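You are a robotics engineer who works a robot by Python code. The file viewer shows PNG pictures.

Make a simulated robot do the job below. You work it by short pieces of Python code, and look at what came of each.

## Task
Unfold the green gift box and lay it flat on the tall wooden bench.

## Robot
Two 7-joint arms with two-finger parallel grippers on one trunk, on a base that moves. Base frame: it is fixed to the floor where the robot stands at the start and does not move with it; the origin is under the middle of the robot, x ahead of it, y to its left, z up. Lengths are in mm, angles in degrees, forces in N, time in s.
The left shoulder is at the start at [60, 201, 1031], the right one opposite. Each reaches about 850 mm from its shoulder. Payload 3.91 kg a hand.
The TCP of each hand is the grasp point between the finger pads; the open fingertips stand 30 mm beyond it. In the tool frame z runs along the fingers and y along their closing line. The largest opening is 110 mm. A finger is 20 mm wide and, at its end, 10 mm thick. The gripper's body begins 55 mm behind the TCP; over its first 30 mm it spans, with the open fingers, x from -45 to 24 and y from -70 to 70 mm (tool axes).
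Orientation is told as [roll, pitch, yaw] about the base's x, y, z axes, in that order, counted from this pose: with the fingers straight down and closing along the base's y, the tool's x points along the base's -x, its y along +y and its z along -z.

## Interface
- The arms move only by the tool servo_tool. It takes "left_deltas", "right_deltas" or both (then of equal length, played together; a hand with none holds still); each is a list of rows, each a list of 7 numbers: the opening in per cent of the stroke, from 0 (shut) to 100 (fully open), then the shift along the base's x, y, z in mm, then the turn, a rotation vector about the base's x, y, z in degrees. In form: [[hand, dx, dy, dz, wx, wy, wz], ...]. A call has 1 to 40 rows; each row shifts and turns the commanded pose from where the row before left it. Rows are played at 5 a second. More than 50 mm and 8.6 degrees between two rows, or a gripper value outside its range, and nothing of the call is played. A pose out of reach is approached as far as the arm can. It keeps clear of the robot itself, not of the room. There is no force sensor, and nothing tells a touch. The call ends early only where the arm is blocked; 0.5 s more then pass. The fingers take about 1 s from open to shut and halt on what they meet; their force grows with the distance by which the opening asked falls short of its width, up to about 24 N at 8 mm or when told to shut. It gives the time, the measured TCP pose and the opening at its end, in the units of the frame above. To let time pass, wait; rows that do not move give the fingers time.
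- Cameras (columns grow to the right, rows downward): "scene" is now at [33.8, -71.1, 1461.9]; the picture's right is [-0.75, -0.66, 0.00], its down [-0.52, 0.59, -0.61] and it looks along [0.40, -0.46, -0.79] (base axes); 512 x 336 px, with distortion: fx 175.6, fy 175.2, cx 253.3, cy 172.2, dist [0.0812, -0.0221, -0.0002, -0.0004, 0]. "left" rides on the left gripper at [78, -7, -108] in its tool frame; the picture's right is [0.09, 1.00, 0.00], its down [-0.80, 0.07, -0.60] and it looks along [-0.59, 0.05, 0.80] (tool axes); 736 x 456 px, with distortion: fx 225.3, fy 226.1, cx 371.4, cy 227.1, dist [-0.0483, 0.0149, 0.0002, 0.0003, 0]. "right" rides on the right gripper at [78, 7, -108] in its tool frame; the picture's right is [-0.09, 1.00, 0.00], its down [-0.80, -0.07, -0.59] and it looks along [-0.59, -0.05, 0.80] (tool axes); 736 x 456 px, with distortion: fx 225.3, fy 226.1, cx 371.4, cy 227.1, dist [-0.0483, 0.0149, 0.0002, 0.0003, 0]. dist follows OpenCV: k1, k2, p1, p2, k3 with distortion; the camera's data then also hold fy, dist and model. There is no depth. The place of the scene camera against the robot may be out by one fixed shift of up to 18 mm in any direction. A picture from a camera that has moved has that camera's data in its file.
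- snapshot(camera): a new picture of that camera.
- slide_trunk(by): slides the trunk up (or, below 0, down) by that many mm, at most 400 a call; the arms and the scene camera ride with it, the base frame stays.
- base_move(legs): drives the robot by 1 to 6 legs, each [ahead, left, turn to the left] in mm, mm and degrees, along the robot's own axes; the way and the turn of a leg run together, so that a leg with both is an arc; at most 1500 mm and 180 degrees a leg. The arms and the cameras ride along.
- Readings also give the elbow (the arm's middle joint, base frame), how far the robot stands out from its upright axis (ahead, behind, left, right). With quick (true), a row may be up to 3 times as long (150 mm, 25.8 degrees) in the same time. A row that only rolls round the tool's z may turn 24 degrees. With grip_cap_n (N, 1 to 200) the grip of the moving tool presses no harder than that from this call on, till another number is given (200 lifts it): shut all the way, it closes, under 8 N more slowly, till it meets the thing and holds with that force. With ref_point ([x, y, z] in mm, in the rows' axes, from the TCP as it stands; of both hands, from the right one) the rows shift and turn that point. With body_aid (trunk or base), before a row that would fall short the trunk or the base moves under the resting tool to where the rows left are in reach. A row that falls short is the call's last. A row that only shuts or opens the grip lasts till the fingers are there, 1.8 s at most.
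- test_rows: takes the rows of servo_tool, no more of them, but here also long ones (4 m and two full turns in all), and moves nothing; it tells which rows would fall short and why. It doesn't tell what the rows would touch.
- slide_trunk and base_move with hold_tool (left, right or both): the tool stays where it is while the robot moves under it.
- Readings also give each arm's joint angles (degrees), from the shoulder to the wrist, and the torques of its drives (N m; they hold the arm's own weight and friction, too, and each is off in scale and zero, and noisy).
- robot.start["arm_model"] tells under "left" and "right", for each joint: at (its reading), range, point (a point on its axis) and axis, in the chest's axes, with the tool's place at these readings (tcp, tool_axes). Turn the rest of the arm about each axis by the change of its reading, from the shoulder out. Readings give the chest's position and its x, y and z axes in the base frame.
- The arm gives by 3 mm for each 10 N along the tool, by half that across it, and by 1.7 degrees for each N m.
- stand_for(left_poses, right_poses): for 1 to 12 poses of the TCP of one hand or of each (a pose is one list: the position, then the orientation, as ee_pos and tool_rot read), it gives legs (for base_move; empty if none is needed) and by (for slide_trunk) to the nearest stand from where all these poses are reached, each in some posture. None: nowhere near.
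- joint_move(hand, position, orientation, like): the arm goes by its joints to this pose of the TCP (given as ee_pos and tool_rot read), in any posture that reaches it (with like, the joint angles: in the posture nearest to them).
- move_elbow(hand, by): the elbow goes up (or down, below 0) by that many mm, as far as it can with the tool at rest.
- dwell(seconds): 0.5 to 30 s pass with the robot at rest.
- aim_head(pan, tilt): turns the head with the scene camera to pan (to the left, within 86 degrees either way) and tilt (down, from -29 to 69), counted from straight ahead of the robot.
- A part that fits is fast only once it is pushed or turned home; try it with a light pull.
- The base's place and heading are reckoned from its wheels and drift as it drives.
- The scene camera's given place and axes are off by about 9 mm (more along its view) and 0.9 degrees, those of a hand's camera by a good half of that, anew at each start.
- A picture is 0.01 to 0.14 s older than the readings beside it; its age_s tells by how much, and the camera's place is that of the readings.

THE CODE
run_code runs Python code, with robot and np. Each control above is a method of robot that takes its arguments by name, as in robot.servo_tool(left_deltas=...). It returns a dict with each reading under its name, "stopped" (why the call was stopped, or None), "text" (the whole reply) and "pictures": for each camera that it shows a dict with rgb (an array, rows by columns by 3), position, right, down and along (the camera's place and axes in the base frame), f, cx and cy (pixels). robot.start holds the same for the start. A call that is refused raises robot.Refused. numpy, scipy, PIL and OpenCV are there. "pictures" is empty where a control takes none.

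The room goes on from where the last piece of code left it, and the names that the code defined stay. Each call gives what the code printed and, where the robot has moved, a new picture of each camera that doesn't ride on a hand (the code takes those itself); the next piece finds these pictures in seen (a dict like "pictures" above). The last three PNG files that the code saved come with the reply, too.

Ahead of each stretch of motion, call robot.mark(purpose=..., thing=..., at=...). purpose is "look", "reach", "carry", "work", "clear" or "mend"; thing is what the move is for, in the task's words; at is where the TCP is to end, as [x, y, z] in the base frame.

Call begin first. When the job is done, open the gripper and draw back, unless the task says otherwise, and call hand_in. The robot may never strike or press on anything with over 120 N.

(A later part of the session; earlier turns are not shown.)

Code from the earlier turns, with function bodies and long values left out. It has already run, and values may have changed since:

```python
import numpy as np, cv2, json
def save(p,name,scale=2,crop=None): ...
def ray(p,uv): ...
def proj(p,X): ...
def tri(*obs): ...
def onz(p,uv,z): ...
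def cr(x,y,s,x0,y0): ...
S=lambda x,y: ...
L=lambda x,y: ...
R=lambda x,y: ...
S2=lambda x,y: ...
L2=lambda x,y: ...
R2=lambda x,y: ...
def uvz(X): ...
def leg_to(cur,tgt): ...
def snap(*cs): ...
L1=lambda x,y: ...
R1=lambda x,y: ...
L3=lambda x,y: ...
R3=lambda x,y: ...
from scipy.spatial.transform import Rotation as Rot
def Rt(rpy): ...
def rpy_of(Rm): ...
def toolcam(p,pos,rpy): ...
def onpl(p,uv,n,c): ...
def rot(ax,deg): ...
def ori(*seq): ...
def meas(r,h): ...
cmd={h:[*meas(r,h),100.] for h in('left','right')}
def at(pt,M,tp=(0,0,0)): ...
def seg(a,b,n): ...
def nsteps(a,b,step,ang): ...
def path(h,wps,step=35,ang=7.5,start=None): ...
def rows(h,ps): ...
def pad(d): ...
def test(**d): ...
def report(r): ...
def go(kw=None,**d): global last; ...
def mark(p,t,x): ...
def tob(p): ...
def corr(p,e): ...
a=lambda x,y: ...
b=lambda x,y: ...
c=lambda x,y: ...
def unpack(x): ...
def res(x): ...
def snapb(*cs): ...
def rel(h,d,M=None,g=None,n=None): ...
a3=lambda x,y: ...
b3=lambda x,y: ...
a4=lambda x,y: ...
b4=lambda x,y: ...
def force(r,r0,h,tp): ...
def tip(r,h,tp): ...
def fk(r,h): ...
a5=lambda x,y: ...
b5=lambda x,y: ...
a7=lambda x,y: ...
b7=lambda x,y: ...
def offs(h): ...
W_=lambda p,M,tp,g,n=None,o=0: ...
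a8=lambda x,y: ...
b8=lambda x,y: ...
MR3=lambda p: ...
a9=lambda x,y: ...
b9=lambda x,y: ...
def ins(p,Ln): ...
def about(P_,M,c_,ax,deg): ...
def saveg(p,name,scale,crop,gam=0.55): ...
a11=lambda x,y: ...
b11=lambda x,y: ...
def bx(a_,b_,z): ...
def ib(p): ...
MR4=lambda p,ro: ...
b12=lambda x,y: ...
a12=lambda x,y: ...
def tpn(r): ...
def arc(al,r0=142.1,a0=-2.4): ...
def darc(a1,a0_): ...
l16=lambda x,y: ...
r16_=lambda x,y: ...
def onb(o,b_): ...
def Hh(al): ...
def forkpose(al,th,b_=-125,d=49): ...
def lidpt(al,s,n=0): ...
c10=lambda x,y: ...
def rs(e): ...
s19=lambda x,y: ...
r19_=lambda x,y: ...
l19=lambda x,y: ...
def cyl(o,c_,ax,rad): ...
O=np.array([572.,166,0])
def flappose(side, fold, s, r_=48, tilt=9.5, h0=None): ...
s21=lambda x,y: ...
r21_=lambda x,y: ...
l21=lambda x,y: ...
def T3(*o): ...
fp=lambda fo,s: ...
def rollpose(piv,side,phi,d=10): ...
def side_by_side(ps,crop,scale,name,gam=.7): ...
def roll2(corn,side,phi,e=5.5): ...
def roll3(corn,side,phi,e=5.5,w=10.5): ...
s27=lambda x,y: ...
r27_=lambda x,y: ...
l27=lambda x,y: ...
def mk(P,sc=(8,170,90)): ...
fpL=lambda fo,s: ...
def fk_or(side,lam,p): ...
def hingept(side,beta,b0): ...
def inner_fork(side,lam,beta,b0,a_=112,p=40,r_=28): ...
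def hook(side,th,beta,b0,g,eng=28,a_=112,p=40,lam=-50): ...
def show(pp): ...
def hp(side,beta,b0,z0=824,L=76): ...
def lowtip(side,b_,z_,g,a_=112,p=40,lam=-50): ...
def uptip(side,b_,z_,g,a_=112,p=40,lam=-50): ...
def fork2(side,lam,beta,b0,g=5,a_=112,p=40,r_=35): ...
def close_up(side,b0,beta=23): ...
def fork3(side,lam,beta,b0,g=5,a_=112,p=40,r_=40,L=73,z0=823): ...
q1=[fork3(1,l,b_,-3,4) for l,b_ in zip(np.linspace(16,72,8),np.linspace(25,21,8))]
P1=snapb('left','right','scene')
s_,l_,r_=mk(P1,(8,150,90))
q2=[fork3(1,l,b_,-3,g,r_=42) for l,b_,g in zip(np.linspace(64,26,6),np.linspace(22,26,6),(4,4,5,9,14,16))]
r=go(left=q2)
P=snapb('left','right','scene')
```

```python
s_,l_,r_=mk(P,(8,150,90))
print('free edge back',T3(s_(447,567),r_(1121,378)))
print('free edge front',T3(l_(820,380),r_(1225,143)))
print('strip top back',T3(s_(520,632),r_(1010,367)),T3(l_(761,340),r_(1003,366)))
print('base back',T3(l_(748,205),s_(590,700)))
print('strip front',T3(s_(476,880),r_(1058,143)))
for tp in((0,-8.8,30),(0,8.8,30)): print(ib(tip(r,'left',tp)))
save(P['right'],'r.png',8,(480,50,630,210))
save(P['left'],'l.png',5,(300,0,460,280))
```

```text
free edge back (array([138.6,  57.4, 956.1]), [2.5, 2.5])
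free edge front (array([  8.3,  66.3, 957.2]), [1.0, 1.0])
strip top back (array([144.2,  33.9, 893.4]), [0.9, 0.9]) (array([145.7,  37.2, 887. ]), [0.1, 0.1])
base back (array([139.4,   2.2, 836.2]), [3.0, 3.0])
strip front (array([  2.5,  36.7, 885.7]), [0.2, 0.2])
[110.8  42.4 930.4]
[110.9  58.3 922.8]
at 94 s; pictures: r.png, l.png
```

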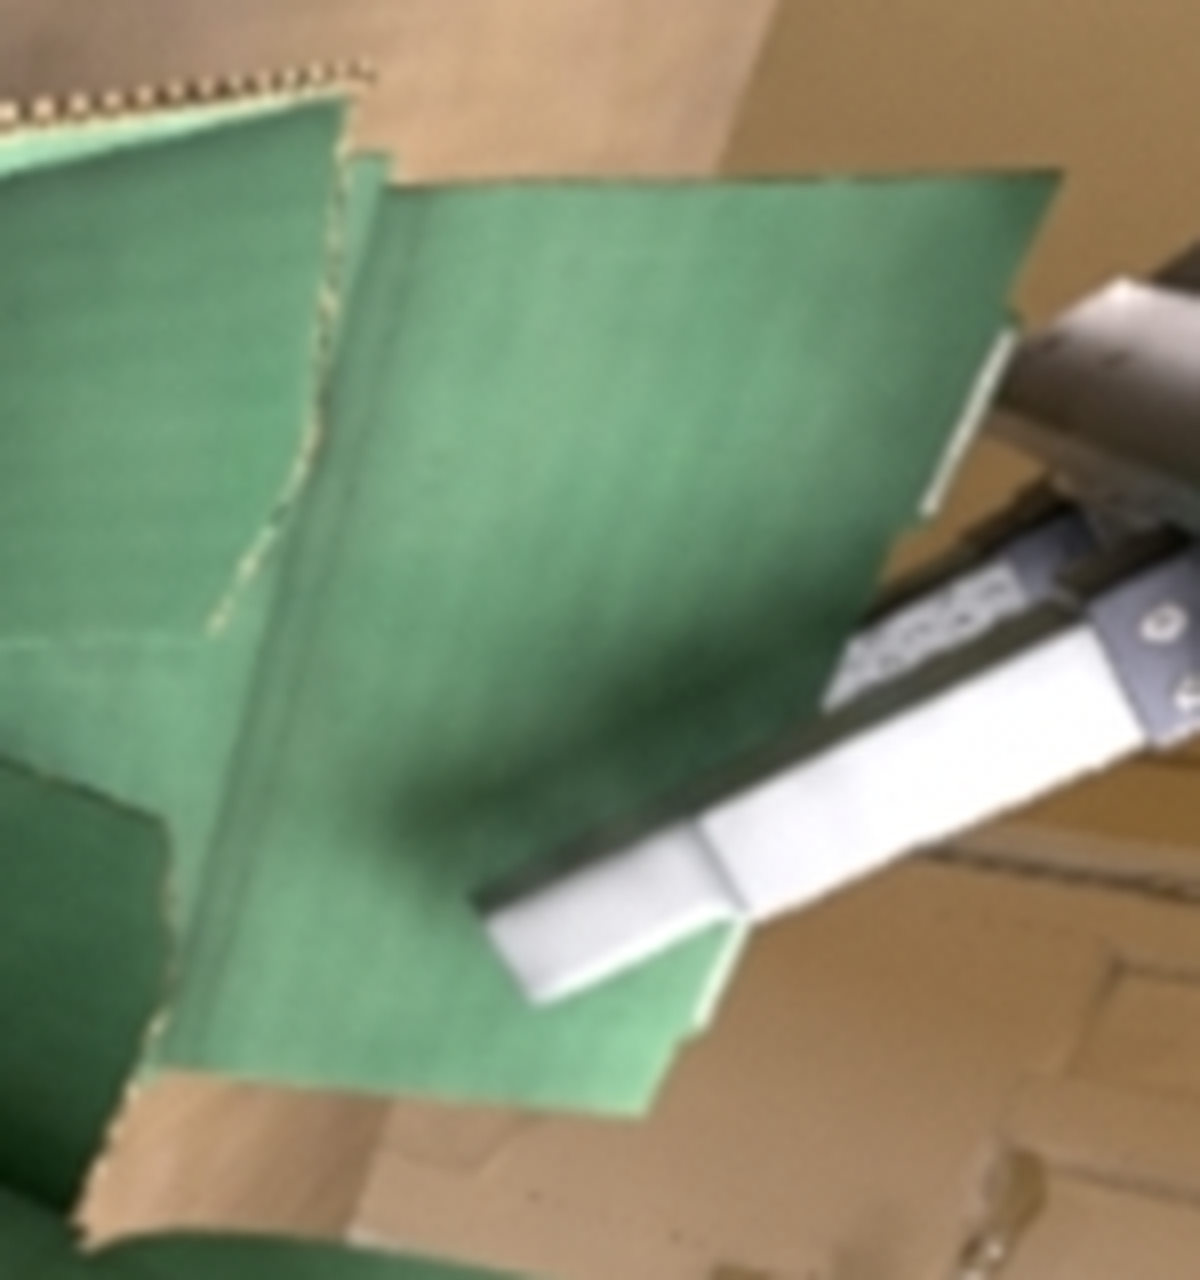

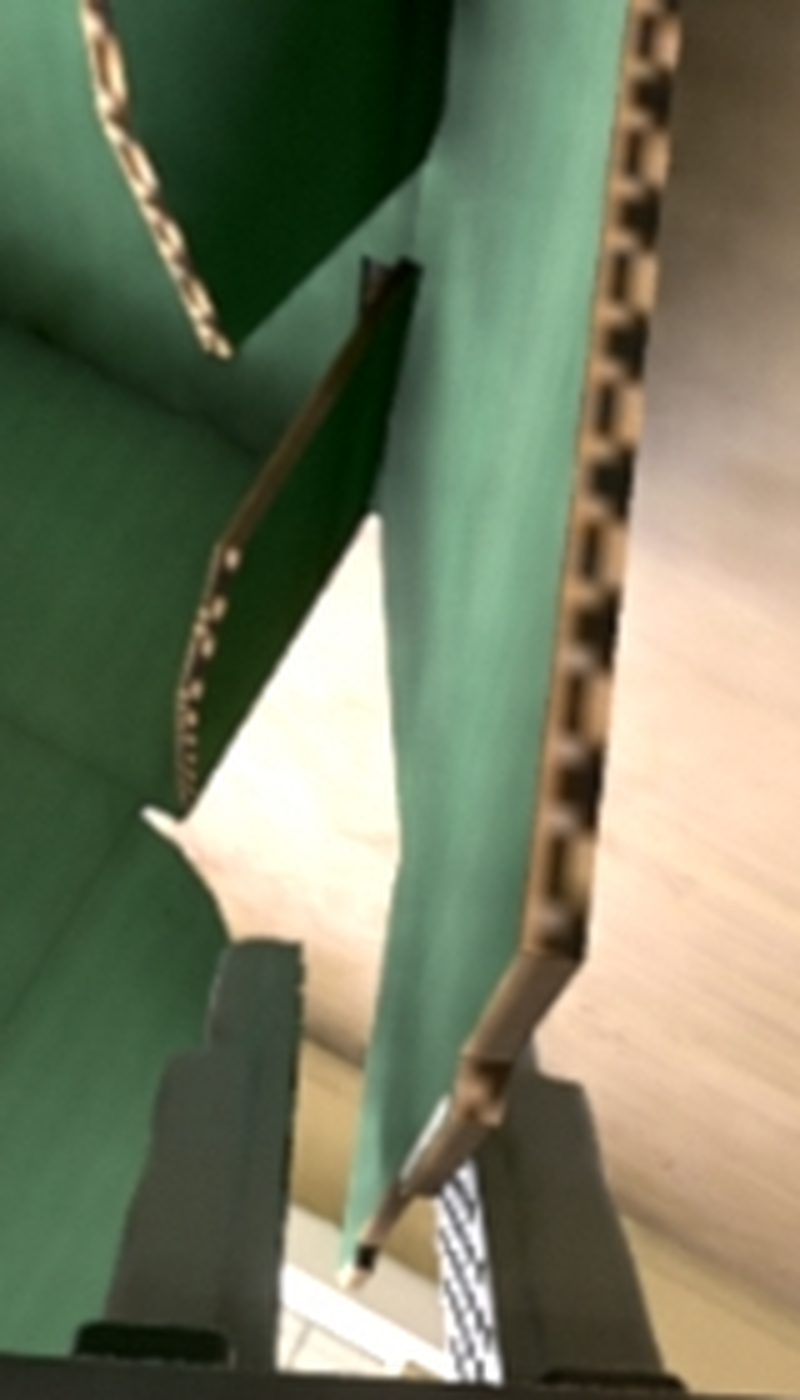

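```python
MB=-230
Lh=fork3(1,24,27.5,-3,0,r_=42);show([Lh])
pL=[Lh]
M0=cmd['right'][1]
a1=[cmd['right'][0].copy(),M0,22]
a2=[at(bx(58,-232,916),ori(('u',35)),(0,0,30)),ori(('u',35)),34]
w=lowtip(-1,MB+68,937,42)
Mm=Rot.from_rotvec(Rot.from_matrix(w[1]@a2[1].T).as_rotvec()*.25).as_matrix()@a2[1]
a3=(at(bx(70,-224,945),Mm,(0,0,30)),Mm,42)
pR=[[cmd['right'][0].copy(),M0,0.],a1,a2]+path('right',[a3,w,lowtip(-1,MB+65,906,42)+(1,)],start=a2,ang=8)
show(pR)
test(left=pL,right=pR)
q=[lowtip(-1,MB+60,893,42),lowtip(-1,MB+43,882,42),lowtip(-1,MB+26,874,42)]
test(left=pL,right=pR+[list(x) for x in q]+close_up(-1,-228)+[fork3(-1,l,24,-227) for l in np.linspace(-50,78,9)])
```

```text
0 g 0 tip+ [112.   47.8 926.1] tip- [112.   47.8 926.1] z [ 0.64 -0.31 -0.7 ] x [-0.77 -0.26 -0.59]
0 g 0.0 tip+ [  55.  -226.3  890.1] tip- [  55.  -226.3  890.1] z [ 0.    0.66 -0.75] x [-1.  0.  0.]
1 g 22 tip+ [  55.  -217.1  898. ] tip- [  55.  -235.4  882.2] z [ 0.    0.66 -0.75] x [-1.  0.  0.]
2 g 34 tip+ [  58.  -216.7  926.7] tip- [  58.  -247.3  905.3] z [ 0.    0.57 -0.82] x [-1.  0.  0.]
3 g 36.7 tip+ [  61.1 -211.4  934.7] tip- [  62.7 -246.9  915.7] z [ 0.05  0.47 -0.88] x [-1.   -0.01 -0.06]
4 g 39.3 tip+ [  64.3 -206.4  942.7] tip- [  67.5 -246.6  927. ] z [ 0.1   0.37 -0.92] x [-0.99 -0.03 -0.12]
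5 g 42.0 tip+ [  67.7 -201.7  950.6] tip- [  72.3 -246.3  939.4] z [ 0.16  0.26 -0.95] x [-0.98 -0.06 -0.18]
6 g 42.0 tip+ [  72.  -196.5  947. ] tip- [  77.6 -242.1  941.4] z [ 0.22  0.15 -0.96] x [-0.97 -0.09 -0.23]
7 g 42.0 tip+ [  76.6 -191.7  943.8] tip- [  82.7 -237.5  944. ] z [ 0.28  0.03 -0.96] x [-0.95 -0.13 -0.28]
8 g 42.0 tip+ [  81.4 -187.2  941.1] tip- [  87.7 -232.5  947.1] z [ 0.34 -0.08 -0.94] x [-0.93 -0.17 -0.32]
9 g 42.0 tip+ [  86.3 -182.8  938.9] tip- [  92.4 -227.1  950.6] z [ 0.4  -0.18 -0.9 ] x [-0.91 -0.22 -0.36]
10 g 42.0 tip+ [  91.4 -178.6  937.4] tip- [  96.9 -221.2  954.5] z [ 0.46 -0.28 -0.84] x [-0.88 -0.27 -0.38]
11 g 42.0 tip+ [  96.5 -174.5  936.4] tip- [ 101.1 -214.7  958.8] z [ 0.51 -0.37 -0.78] x [-0.85 -0.32 -0.4 ]
12 g 42.0 tip+ [ 101.7 -170.4  936. ] tip- [ 105.1 -207.6  963.2] z [ 0.56 -0.46 -0.69] x [-0.83 -0.38 -0.42]
13 g 42.0 tip+ [ 106.8 -166.3  936.2] tip- [ 108.7 -200.   967.8] z [ 0.6  -0.53 -0.6 ] x [-0.8  -0.44 -0.42]
14 g 42.0 tip+ [ 112. -162.  937.] tip- [ 112.  -191.7  972.4] z [ 0.64 -0.59 -0.49] x [-0.77 -0.49 -0.41]
15 g 42.0 tip+ [ 112. -165.  906.] tip- [ 112.  -194.7  941.4] z [ 0.64 -0.59 -0.49] x [-0.77 -0.49 -0.41]
every row is in reach
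every row is in reach
at 94 s; pictures: scene
```

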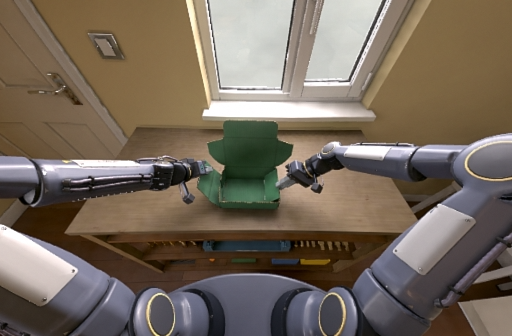

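```python
a1=[at(bx(55,-233,896),M0,(0,0,30)),M0,32]
a2=[at(bx(58,-244,917),ori(('u',35)),(0,0,30)),ori(('u',35)),42]
a3=(at(bx(70,-228,945),Mm,(0,0,30)),Mm,42)
pR=[a1,a2]+path('right',[a3,w,lowtip(-1,MB+65,910,42)+(1,)],start=a2,ang=8)
mark('reach','left side wall of the green gift box (hold)',Lh[0])
r=go(left=[Lh])
mark('reach','right inner wall of the green gift box',pR[-1][0])
r=go(right=pR)
P=snapb('left','right','scene')
saveg(P['scene'],'s.png',8,(170,90,330,220),0.8)
saveg(P['left'],'l.png',2,None,0.8)
saveg(P['right'],'r.png',2,None,0.8)
```

```text
left tcp [663.4 226.  947.1] err [-1.3  2.9 -0. ] rot err [ 0.1 -0.  -0.2] w 2.4 q [21.9, 22.2, 23.1, 121.6, -124.8, 3.6, 121.2] tau [-4.29, -11.02, 2.26, -4.32, -0.14, -0.27, -0.04]
right tcp [628.7 -78.3 916.7] err [1.7 1.6 4. ] rot err [ 0.3 -0.  -0.2] w 10.1 q [23.9, 35.4, 23.0, 102.0, 11.3, 46.6, -12.0] tau [-2.97, -10.58, 2.4, -1.35, -0.35, -0.05, 0.0]
t 95.0 stopped None chest z 1030.7
left tcp [663.6 226.8 946.8] err [-1.2  3.7 -0.3] rot err [-0.   0.2 -0.1] w 2.3 q [21.9, 22.1, 23.1, 121.7, -124.8, 3.6, 121.2] tau [-4.17, -10.97, 2.38, -4.59, -0.25, -0.13, -0.05]
right tcp [664.9   4.4 942.3] err [ 0.2  0.6 -0.2] rot err [-0.  -0.   0.1] w 46.1 q [-51.4, 54.7, -14.9, 101.3, -76.7, 66.2, 75.6] tau [-3.56, -13.3, -0.09, -3.06, -0.78, 0.65, 0.07]
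t 98.9 stopped None chest z 1030.9
at 99 s; pictures: scene, s.png, l.png, r.png
```

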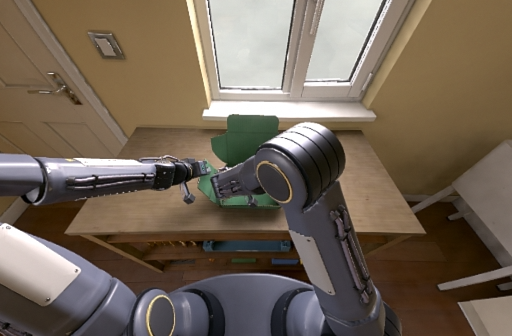

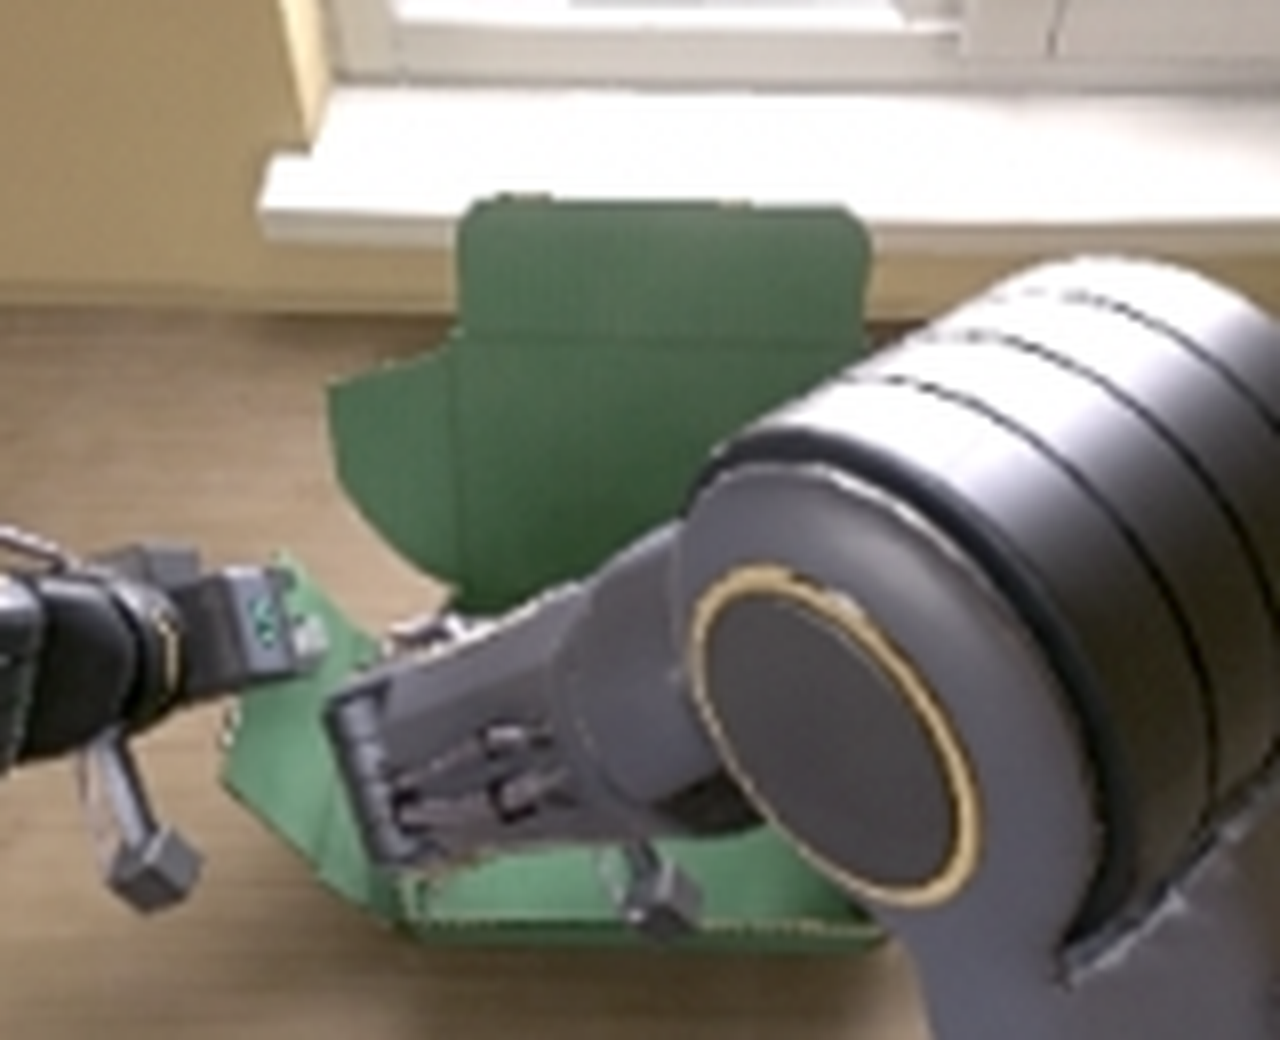

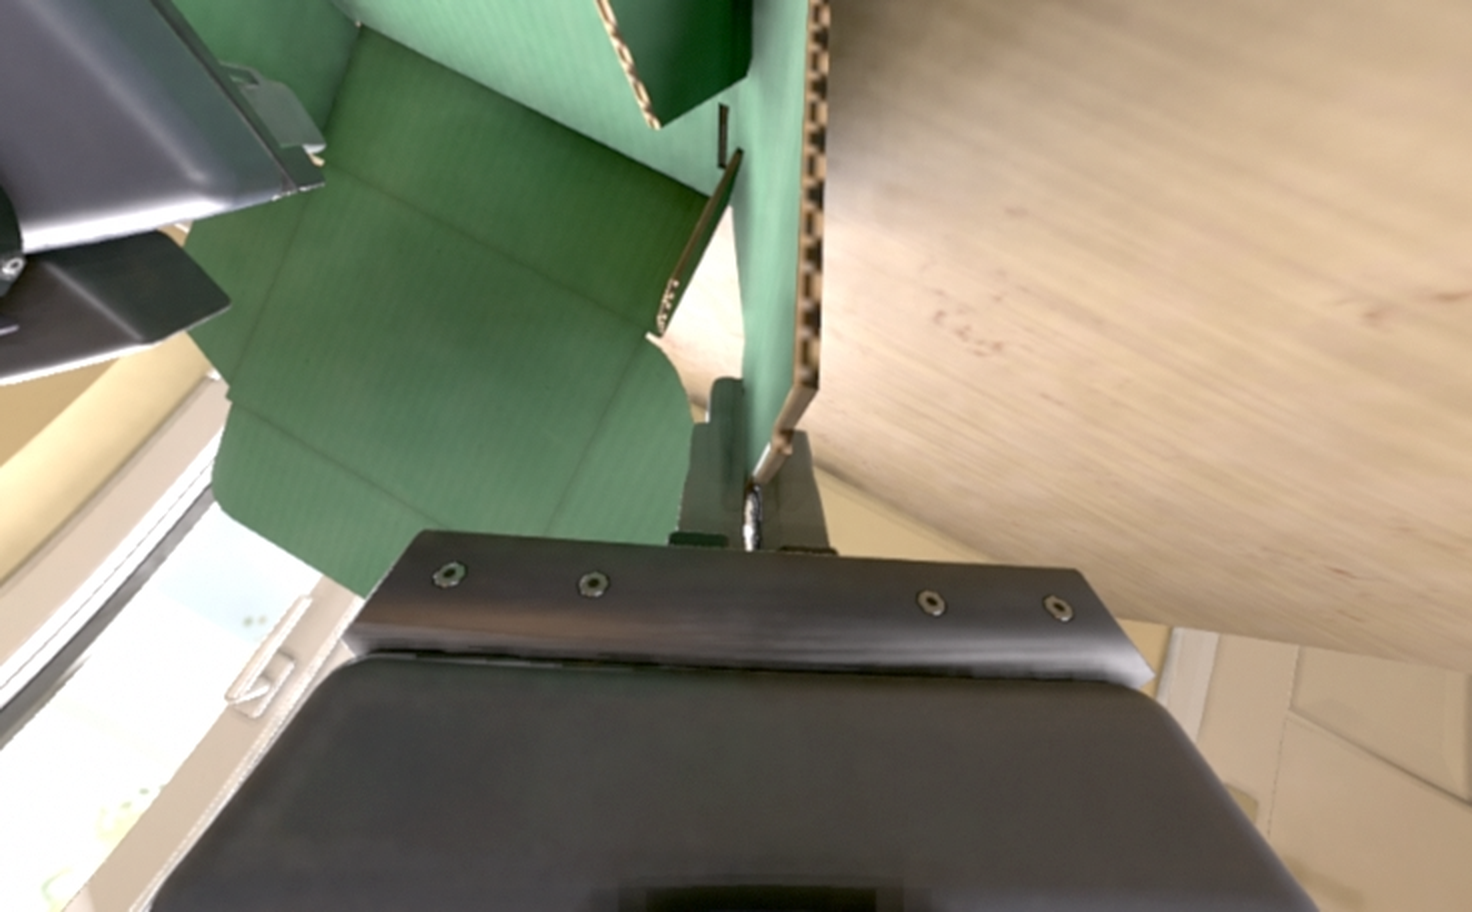

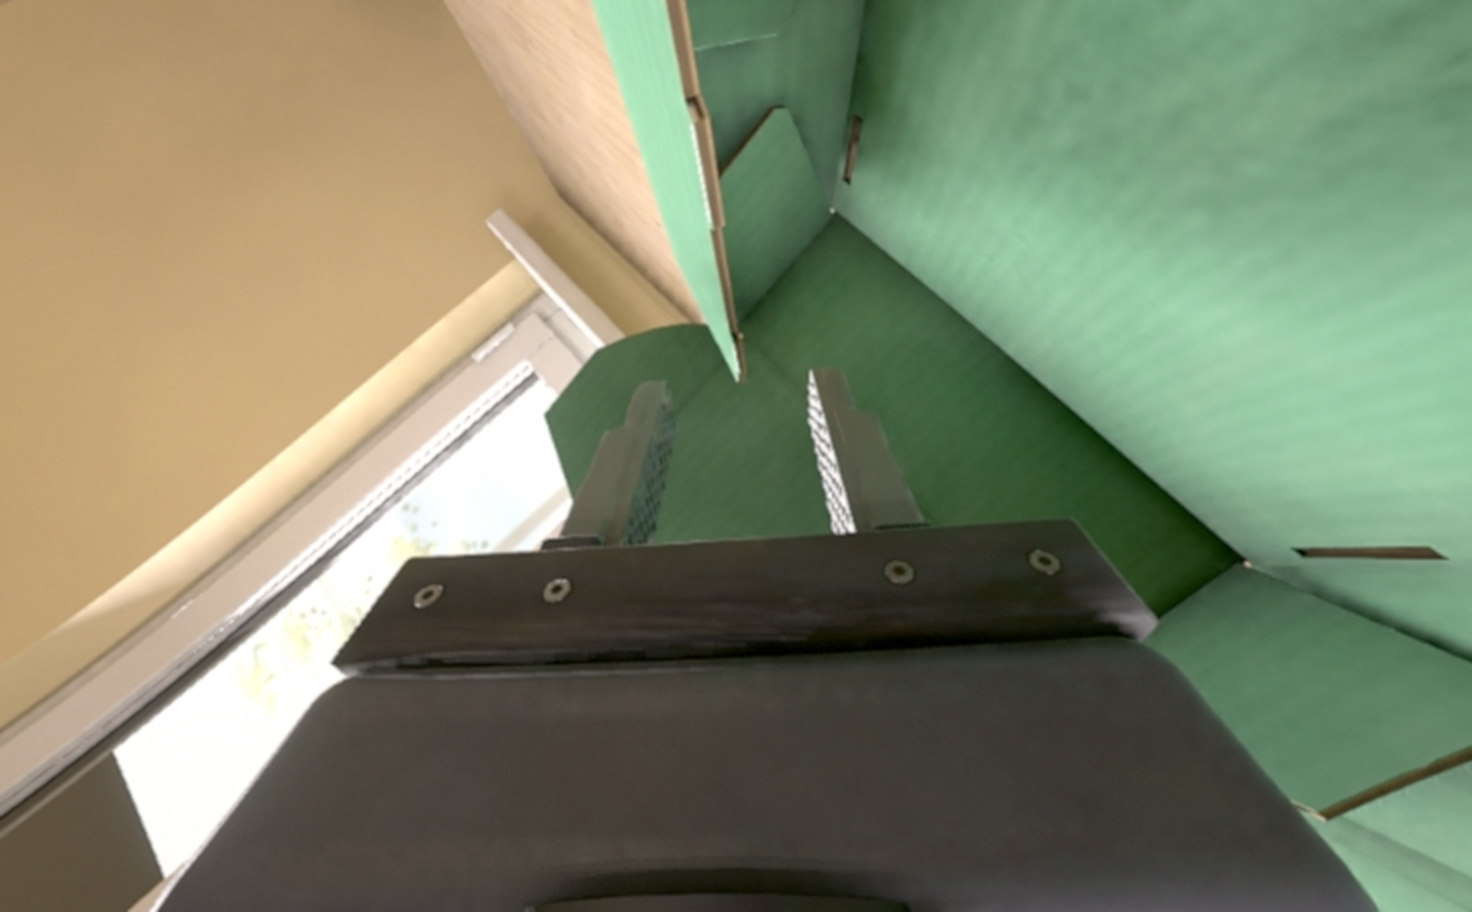

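```python
s_,l_,r_=mk(P)
def ona(o,a_):
    p,d=ray(*o);return ib(p+d*((O[0]+a_-p[0])/d[0]))
print('free edge back',ona(r_(742,380),141))
print('hinge back',ona(r_(708,325),144))
print('floor back right',T3(r_(833,211),l_(358,23)))
print('floor back left',T3(r_(1246,565),l_(712,198)))
print('lid hinge left',T3(l_(650,335),s_(452,612)))
print('tuck crease left',T3(l_(530,540),s_(455,338)))
print('front wall top left', onb(s_(403,917),-3),'right',onb(s_(880,930),-227))
for tp in((0,-23,30),(0,23,30)): print(ib(tip(r,'right',tp)))
print(ib(P['right']['position']))
```

```text
free edge back [ 141.  -194.5  916.4]
hinge back [ 144.  -225.5  908.4]
floor back right (array([ 147.5, -229.7,  823.6]), [0.1, 0.1])
floor back left (array([139.9, -12.1, 834. ]), [0.6, 0.6])
lid hinge left (array([157.5, -10.9, 899.2]), [3.1, 3.1])
tuck crease left (array([ 228.2,  -25.9, 1018. ]), [5.1, 5.1])
front wall top left [-10.7  -3.  873.9] right [ -17.3 -227.   875.2]
[ 112.2 -194.   945.2]
[ 112.2 -164.4  909.9]
[ -35.2 -130.6  958.6]
at 99 s; pictures: none, as the robot has not moved
```

```python
print([ib(onz(*r_(*q),824)) for q in((848,183),(858,118))])
p0=ib(P['right']['position'])
for bb in(-180,-185,-190,-195,-200):
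    print(bb,[onb(r_(*q),bb).tolist() for q in((693,100),(716,228),(739,337),(742,380))])
save(P['right'],'r.png',5,(280,0,450,220))
```

```text
[array([ 126.7, -223.9,  824. ]), array([  97.2, -224.8,  824. ])]
-180 [[9.1, -180.0, 925.6], [32.7, -180.0, 925.5], [74.5, -180.0, 924.4], [101.1, -180.0, 925.9]]
-185 [[13.6, -185.0, 922.2], [39.5, -185.0, 922.2], [85.6, -185.0, 920.9], [114.9, -185.0, 922.6]]
-190 [[18.1, -190.0, 918.9], [46.4, -190.0, 918.8], [96.7, -190.0, 917.5], [128.7, -190.0, 919.3]]
-195 [[22.6, -195.0, 915.5], [53.3, -195.0, 915.5], [107.8, -195.0, 914.0], [142.5, -195.0, 916.0]]
-200 [[27.1, -200.0, 912.2], [60.1, -200.0, 912.1], [118.9, -200.0, 910.5], [156.3, -200.0, 912.7]]
at 99 s; pictures: r.png
```

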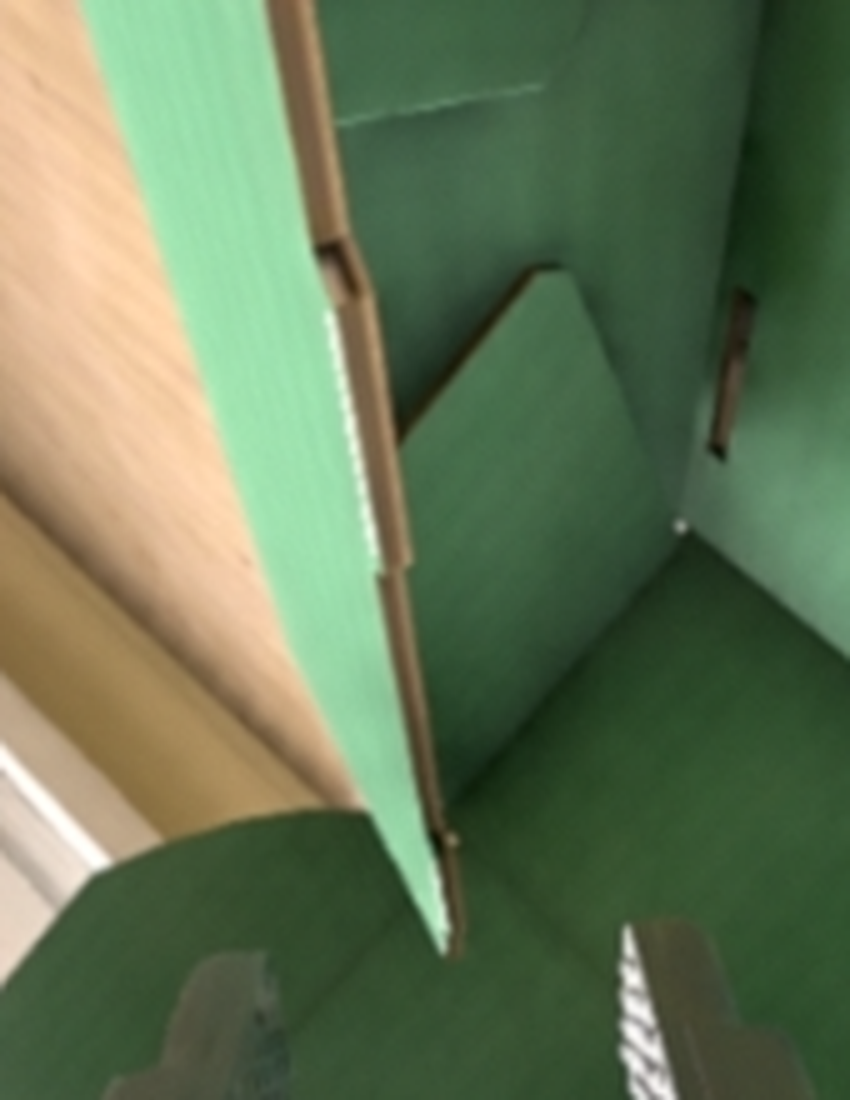

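```python
print(ib(onz(*r_(1246,565),824)))
def close_up2(side,b0,beta,lst):
    o=[]
    for th,g in lst:
        t=np.radians(th);q=hp(side,beta,b0,824,73)+38*np.array([-side*np.cos(t),np.sin(t)])+4*np.array([side*np.sin(t),np.cos(t)])
        o.append(list(uptip(side,q[0],q[1],g)))
    return o
q=[list(uptip(-1,-211,928,36)),list(uptip(-1,-226,913,26))]+close_up2(-1,-229,28,((24,16),(33,10)))
lams=np.r_[np.linspace(-50,14,9),np.linspace(22.5,81,8)]
bet=np.interp(lams,[-50,14,81],[28,26,20])
q+=[fork3(-1,l,b_,-228,5 if l<10 else 4,r_=39) for l,b_ in zip(lams,bet)]
show(q[:6]+q[-1:])
test(right=q)
mark('work','right inner wall of the green gift box',q[-1][0])
r=go(right=q[:13])
P=snapb('left','right','scene')
saveg(P['scene'],'s.png',8,(170,90,330,220),0.8)
saveg(P['left'],'l.png',2,None,0.8)
saveg(P['right'],'r.png',2,None,0.8)
```

```text
[155.1  -2.2 824. ]
0 g 36 tip+ [ 112.  -185.5  897.7] tip- [ 112. -211.  928.] z [ 0.64 -0.59 -0.49] x [-0.77 -0.49 -0.41]
1 g 26 tip+ [ 112.  -207.6  891.1] tip- [ 112. -226.  913.] z [ 0.64 -0.59 -0.49] x [-0.77 -0.49 -0.41]
2 g 16 tip+ [ 112.  -218.9  894.1] tip- [ 112.  -230.2  907.6] z [ 0.64 -0.59 -0.49] x [-0.77 -0.49 -0.41]
3 g 10 tip+ [ 112.  -226.5  904.1] tip- [ 112.  -233.6  912.5] z [ 0.64 -0.59 -0.49] x [-0.77 -0.49 -0.41]
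4 g 5 tip+ [ 112.  -230.6  910.4] tip- [ 112.  -234.2  914.6] z [ 0.64 -0.59 -0.49] x [-0.77 -0.49 -0.41]
5 g 5 tip+ [ 112.  -233.9  914.7] tip- [ 112.  -237.9  918.4] z [ 0.64 -0.51 -0.57] x [-0.77 -0.43 -0.48]
6 g 4 tip+ [ 112.  -291.1  899.9] tip- [ 112.  -291.8  895.5] z [ 0.64  0.76 -0.12] x [-0.77  0.63 -0.1 ]
every row is in reach
left tcp [662.8 225.9 948.7] err [-1.9  2.8  1.6] rot err [0.1 0.  0.1] w 2.3 q [21.5, 21.9, 22.6, 121.6, -124.6, 3.4, 121.1] tau [-3.57, -8.3, 3.39, -2.64, -0.35, -0.4, 0.02]
right tcp [ 664.2 -108.6  948.5] err [-0.6  0.4 -0.3] rot err [-0.1 -0.1 -0. ] w 5.5 q [-10.5, 21.1, -6.7, 122.3, -118.7, 6.8, 120.1] tau [-3.91, -8.17, 3.05, -2.78, -0.01, -0.6, 0.09]
t 102.1 stopped None chest z 1031.2
at 102 s; pictures: scene, s.png, l.png, r.png
```

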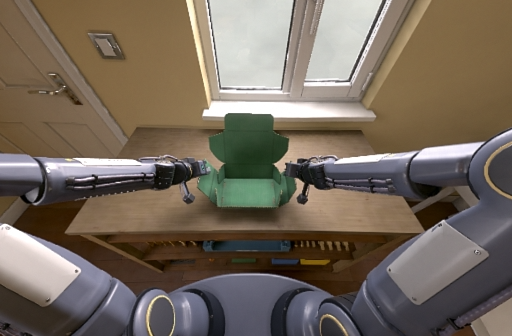

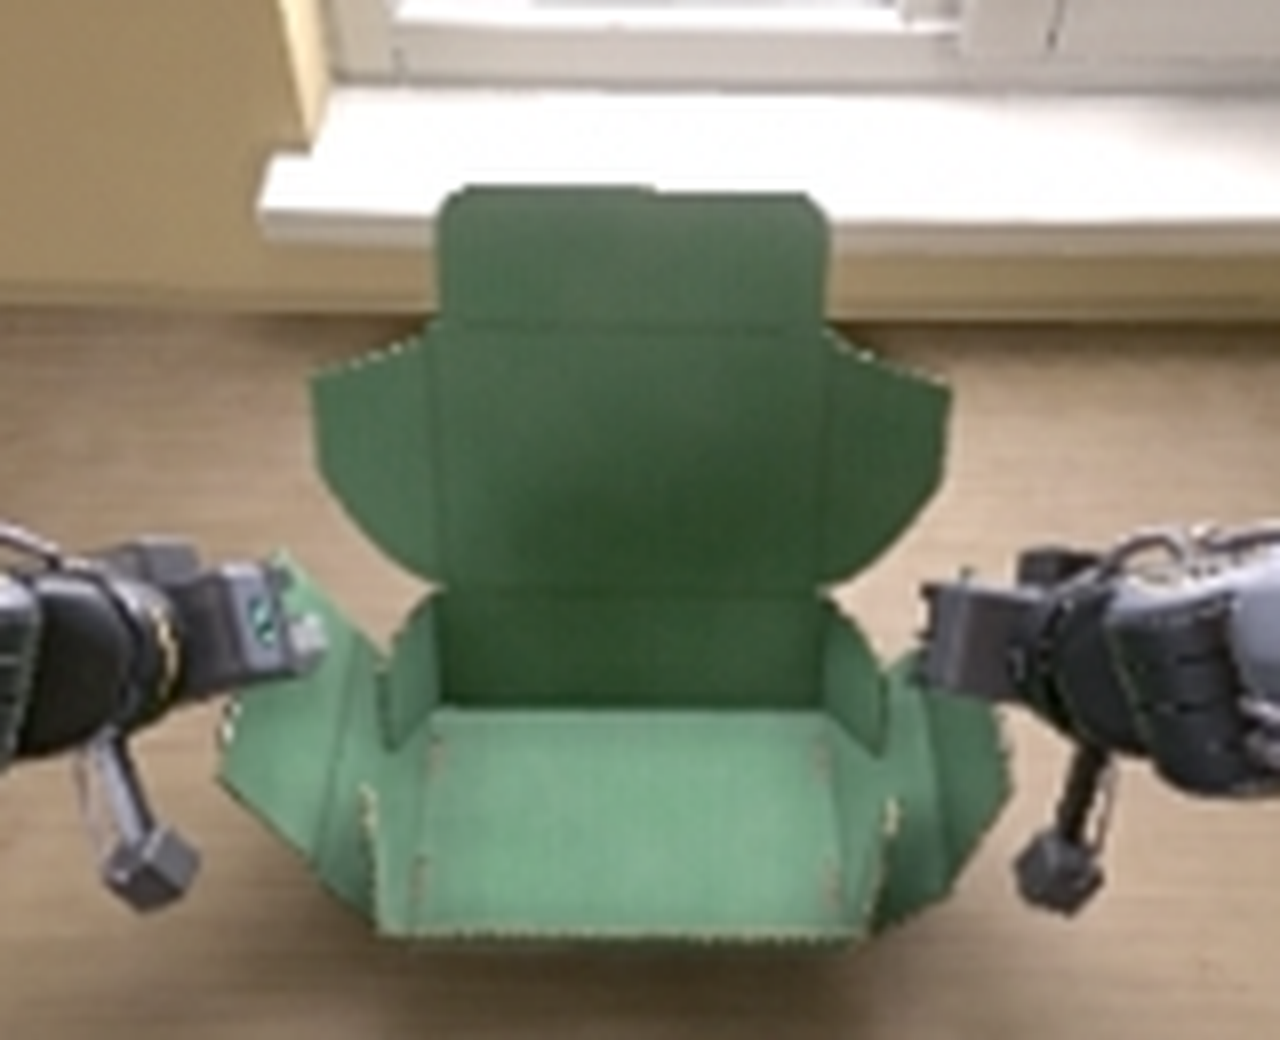

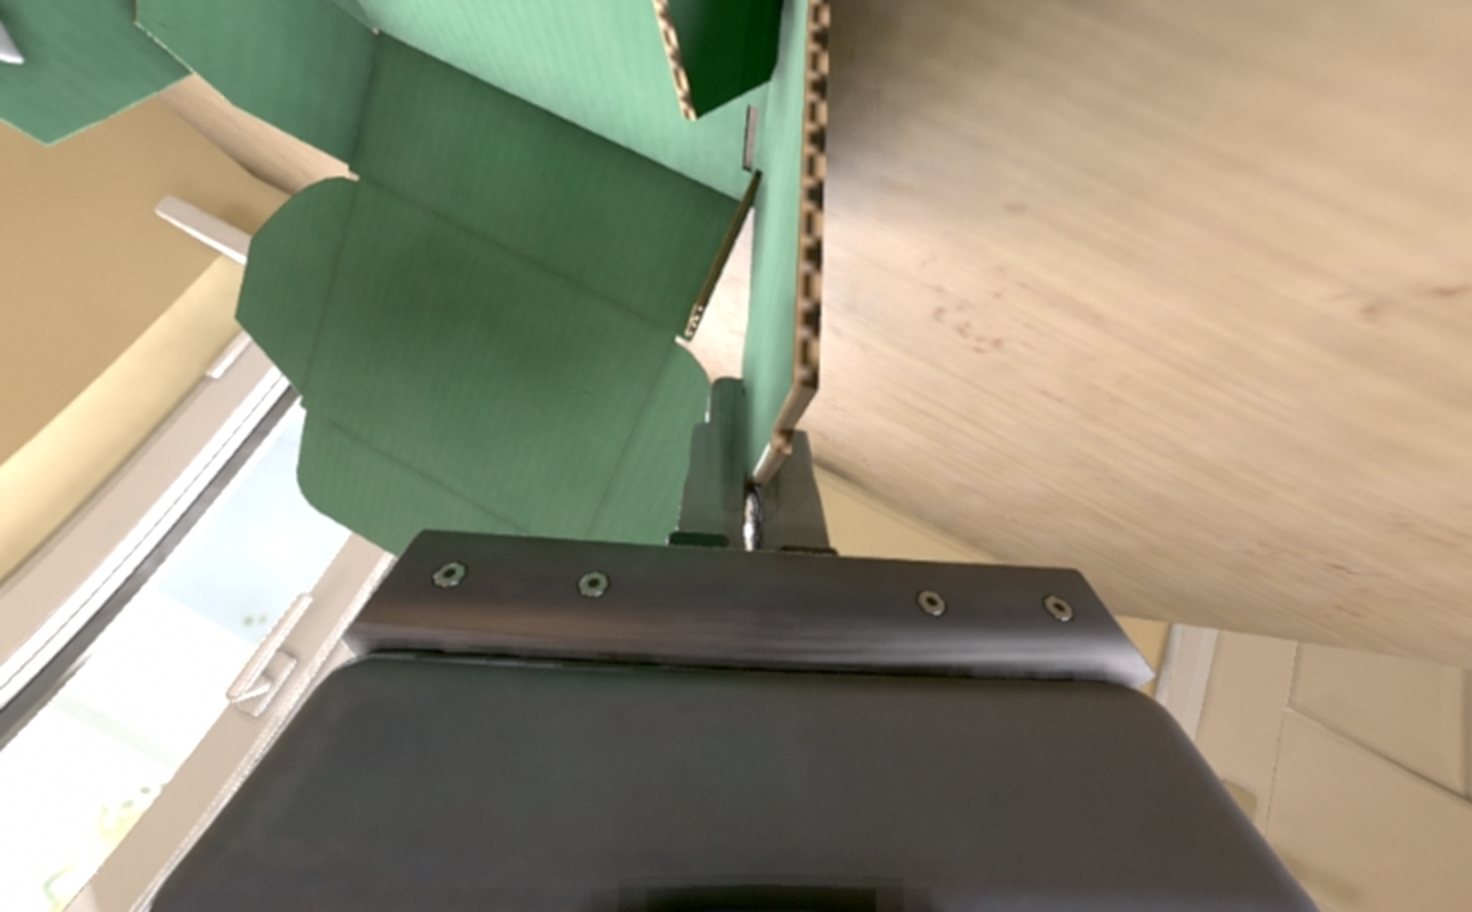

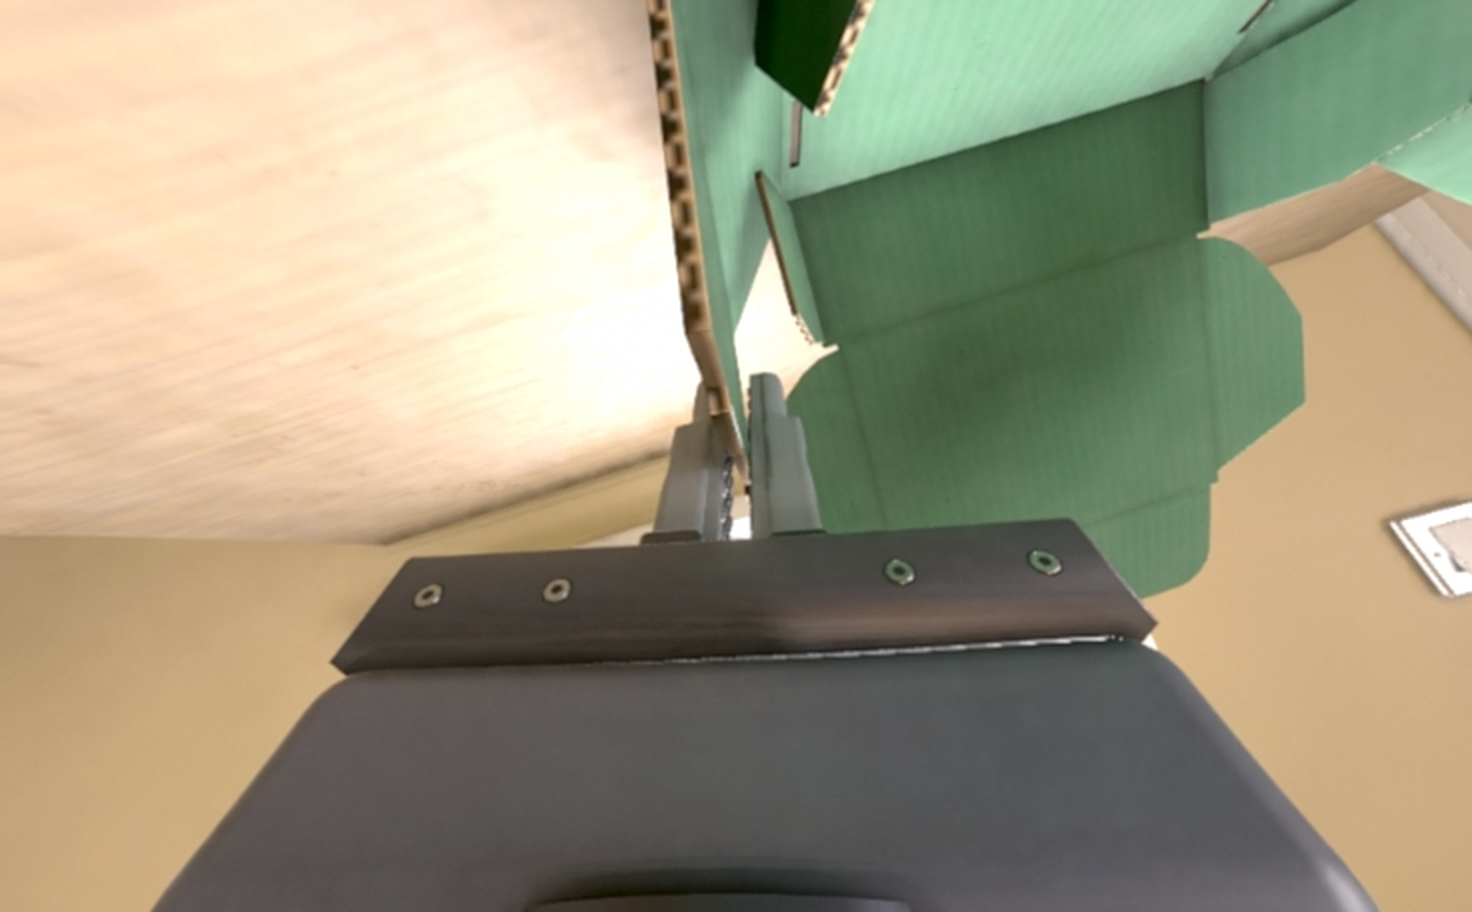

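```python
s_,l_,r_=mk(P)
print('floor back right',T3(r_(789,201),l_(378,32)))
print('floor back left',T3(r_(1205,79),l_(740,203)))
print('lid hinge right',T3(r_(836,347),l_(358,178)))
print('lid hinge left',T3(r_(1198,236),l_(677,340)))
print('tuck crease left',T3(r_(1215,483),s_(437,325)))
print('tuck crease right',T3(l_(302,403),s_(826,330)))
print('right hinge back',T3(r_(736,335),l_(192,74)))
print('right free back',T3(r_(747,490),l_(48,146)))
print('left hinge back',T3(r_(1377,162),l_(750,335)))
for tp in((0,-3,30),(0,3,30)): print(ib(tip(r,'right',tp)))
```

```text
floor back right (array([ 147.8, -217.5,  824. ]), [1.4, 1.4])
floor back left (array([146.1,  -1.9, 826.1]), [0.7, 0.7])
lid hinge right (array([ 183.4, -212.2,  888. ]), [0.6, 0.6])
lid hinge left (array([183.1,  -4.3, 888.7]), [0.9, 0.9])
tuck crease left (array([ 241.2,  -11.3, 1017.8]), [0.8, 0.8])
tuck crease right (array([ 241.9, -206.7, 1016.3]), [1.2, 1.2])
right hinge back (array([ 142.5, -263. ,  891.7]), [5.2, 5.2])
right free back (array([ 144.8, -278.4,  955.1]), [3.4, 3.4])
left hinge back (array([143.2,  35.3, 893.1]), [3.8, 3.8])
[ 111.5 -272.   925.5]
[ 111.5 -266.2  926.9]
at 102 s; pictures: none, as the robot has not moved
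```

```python
r=go(right=q[13:])
P1=snapb('left','right','scene')
saveg(P1['scene'],'s.png',8,(180,90,340,220),0.8)
saveg(P1['left'],'l.png',2,None,0.8)
saveg(P1['right'],'r.png',2,None,0.8)
```

```text
left tcp [662.2 225.2 948.1] err [-2.5  2.   1. ] rot err [ 0.1 -0.   0.1] w 2.3 q [21.8, 22.0, 23.0, 121.7, -124.7, 3.6, 121.2] tau [-4.2, -8.89, 2.19, -2.46, -0.18, -0.67, -0.04]
right tcp [ 664.9 -147.1  901.4] err [0.2 1.1 0.1] rot err [-0.   0.2  0.1] w 4.3 q [76.3, 69.2, 63.0, 113.2, -139.7, -18.2, 122.9] tau [-2.94, -12.55, 7.2, 2.34, 0.2, -0.9, 0.05]
t 105.1 stopped None chest z 1031.1
at 105 s; pictures: scene, s.png, l.png, r.png
```

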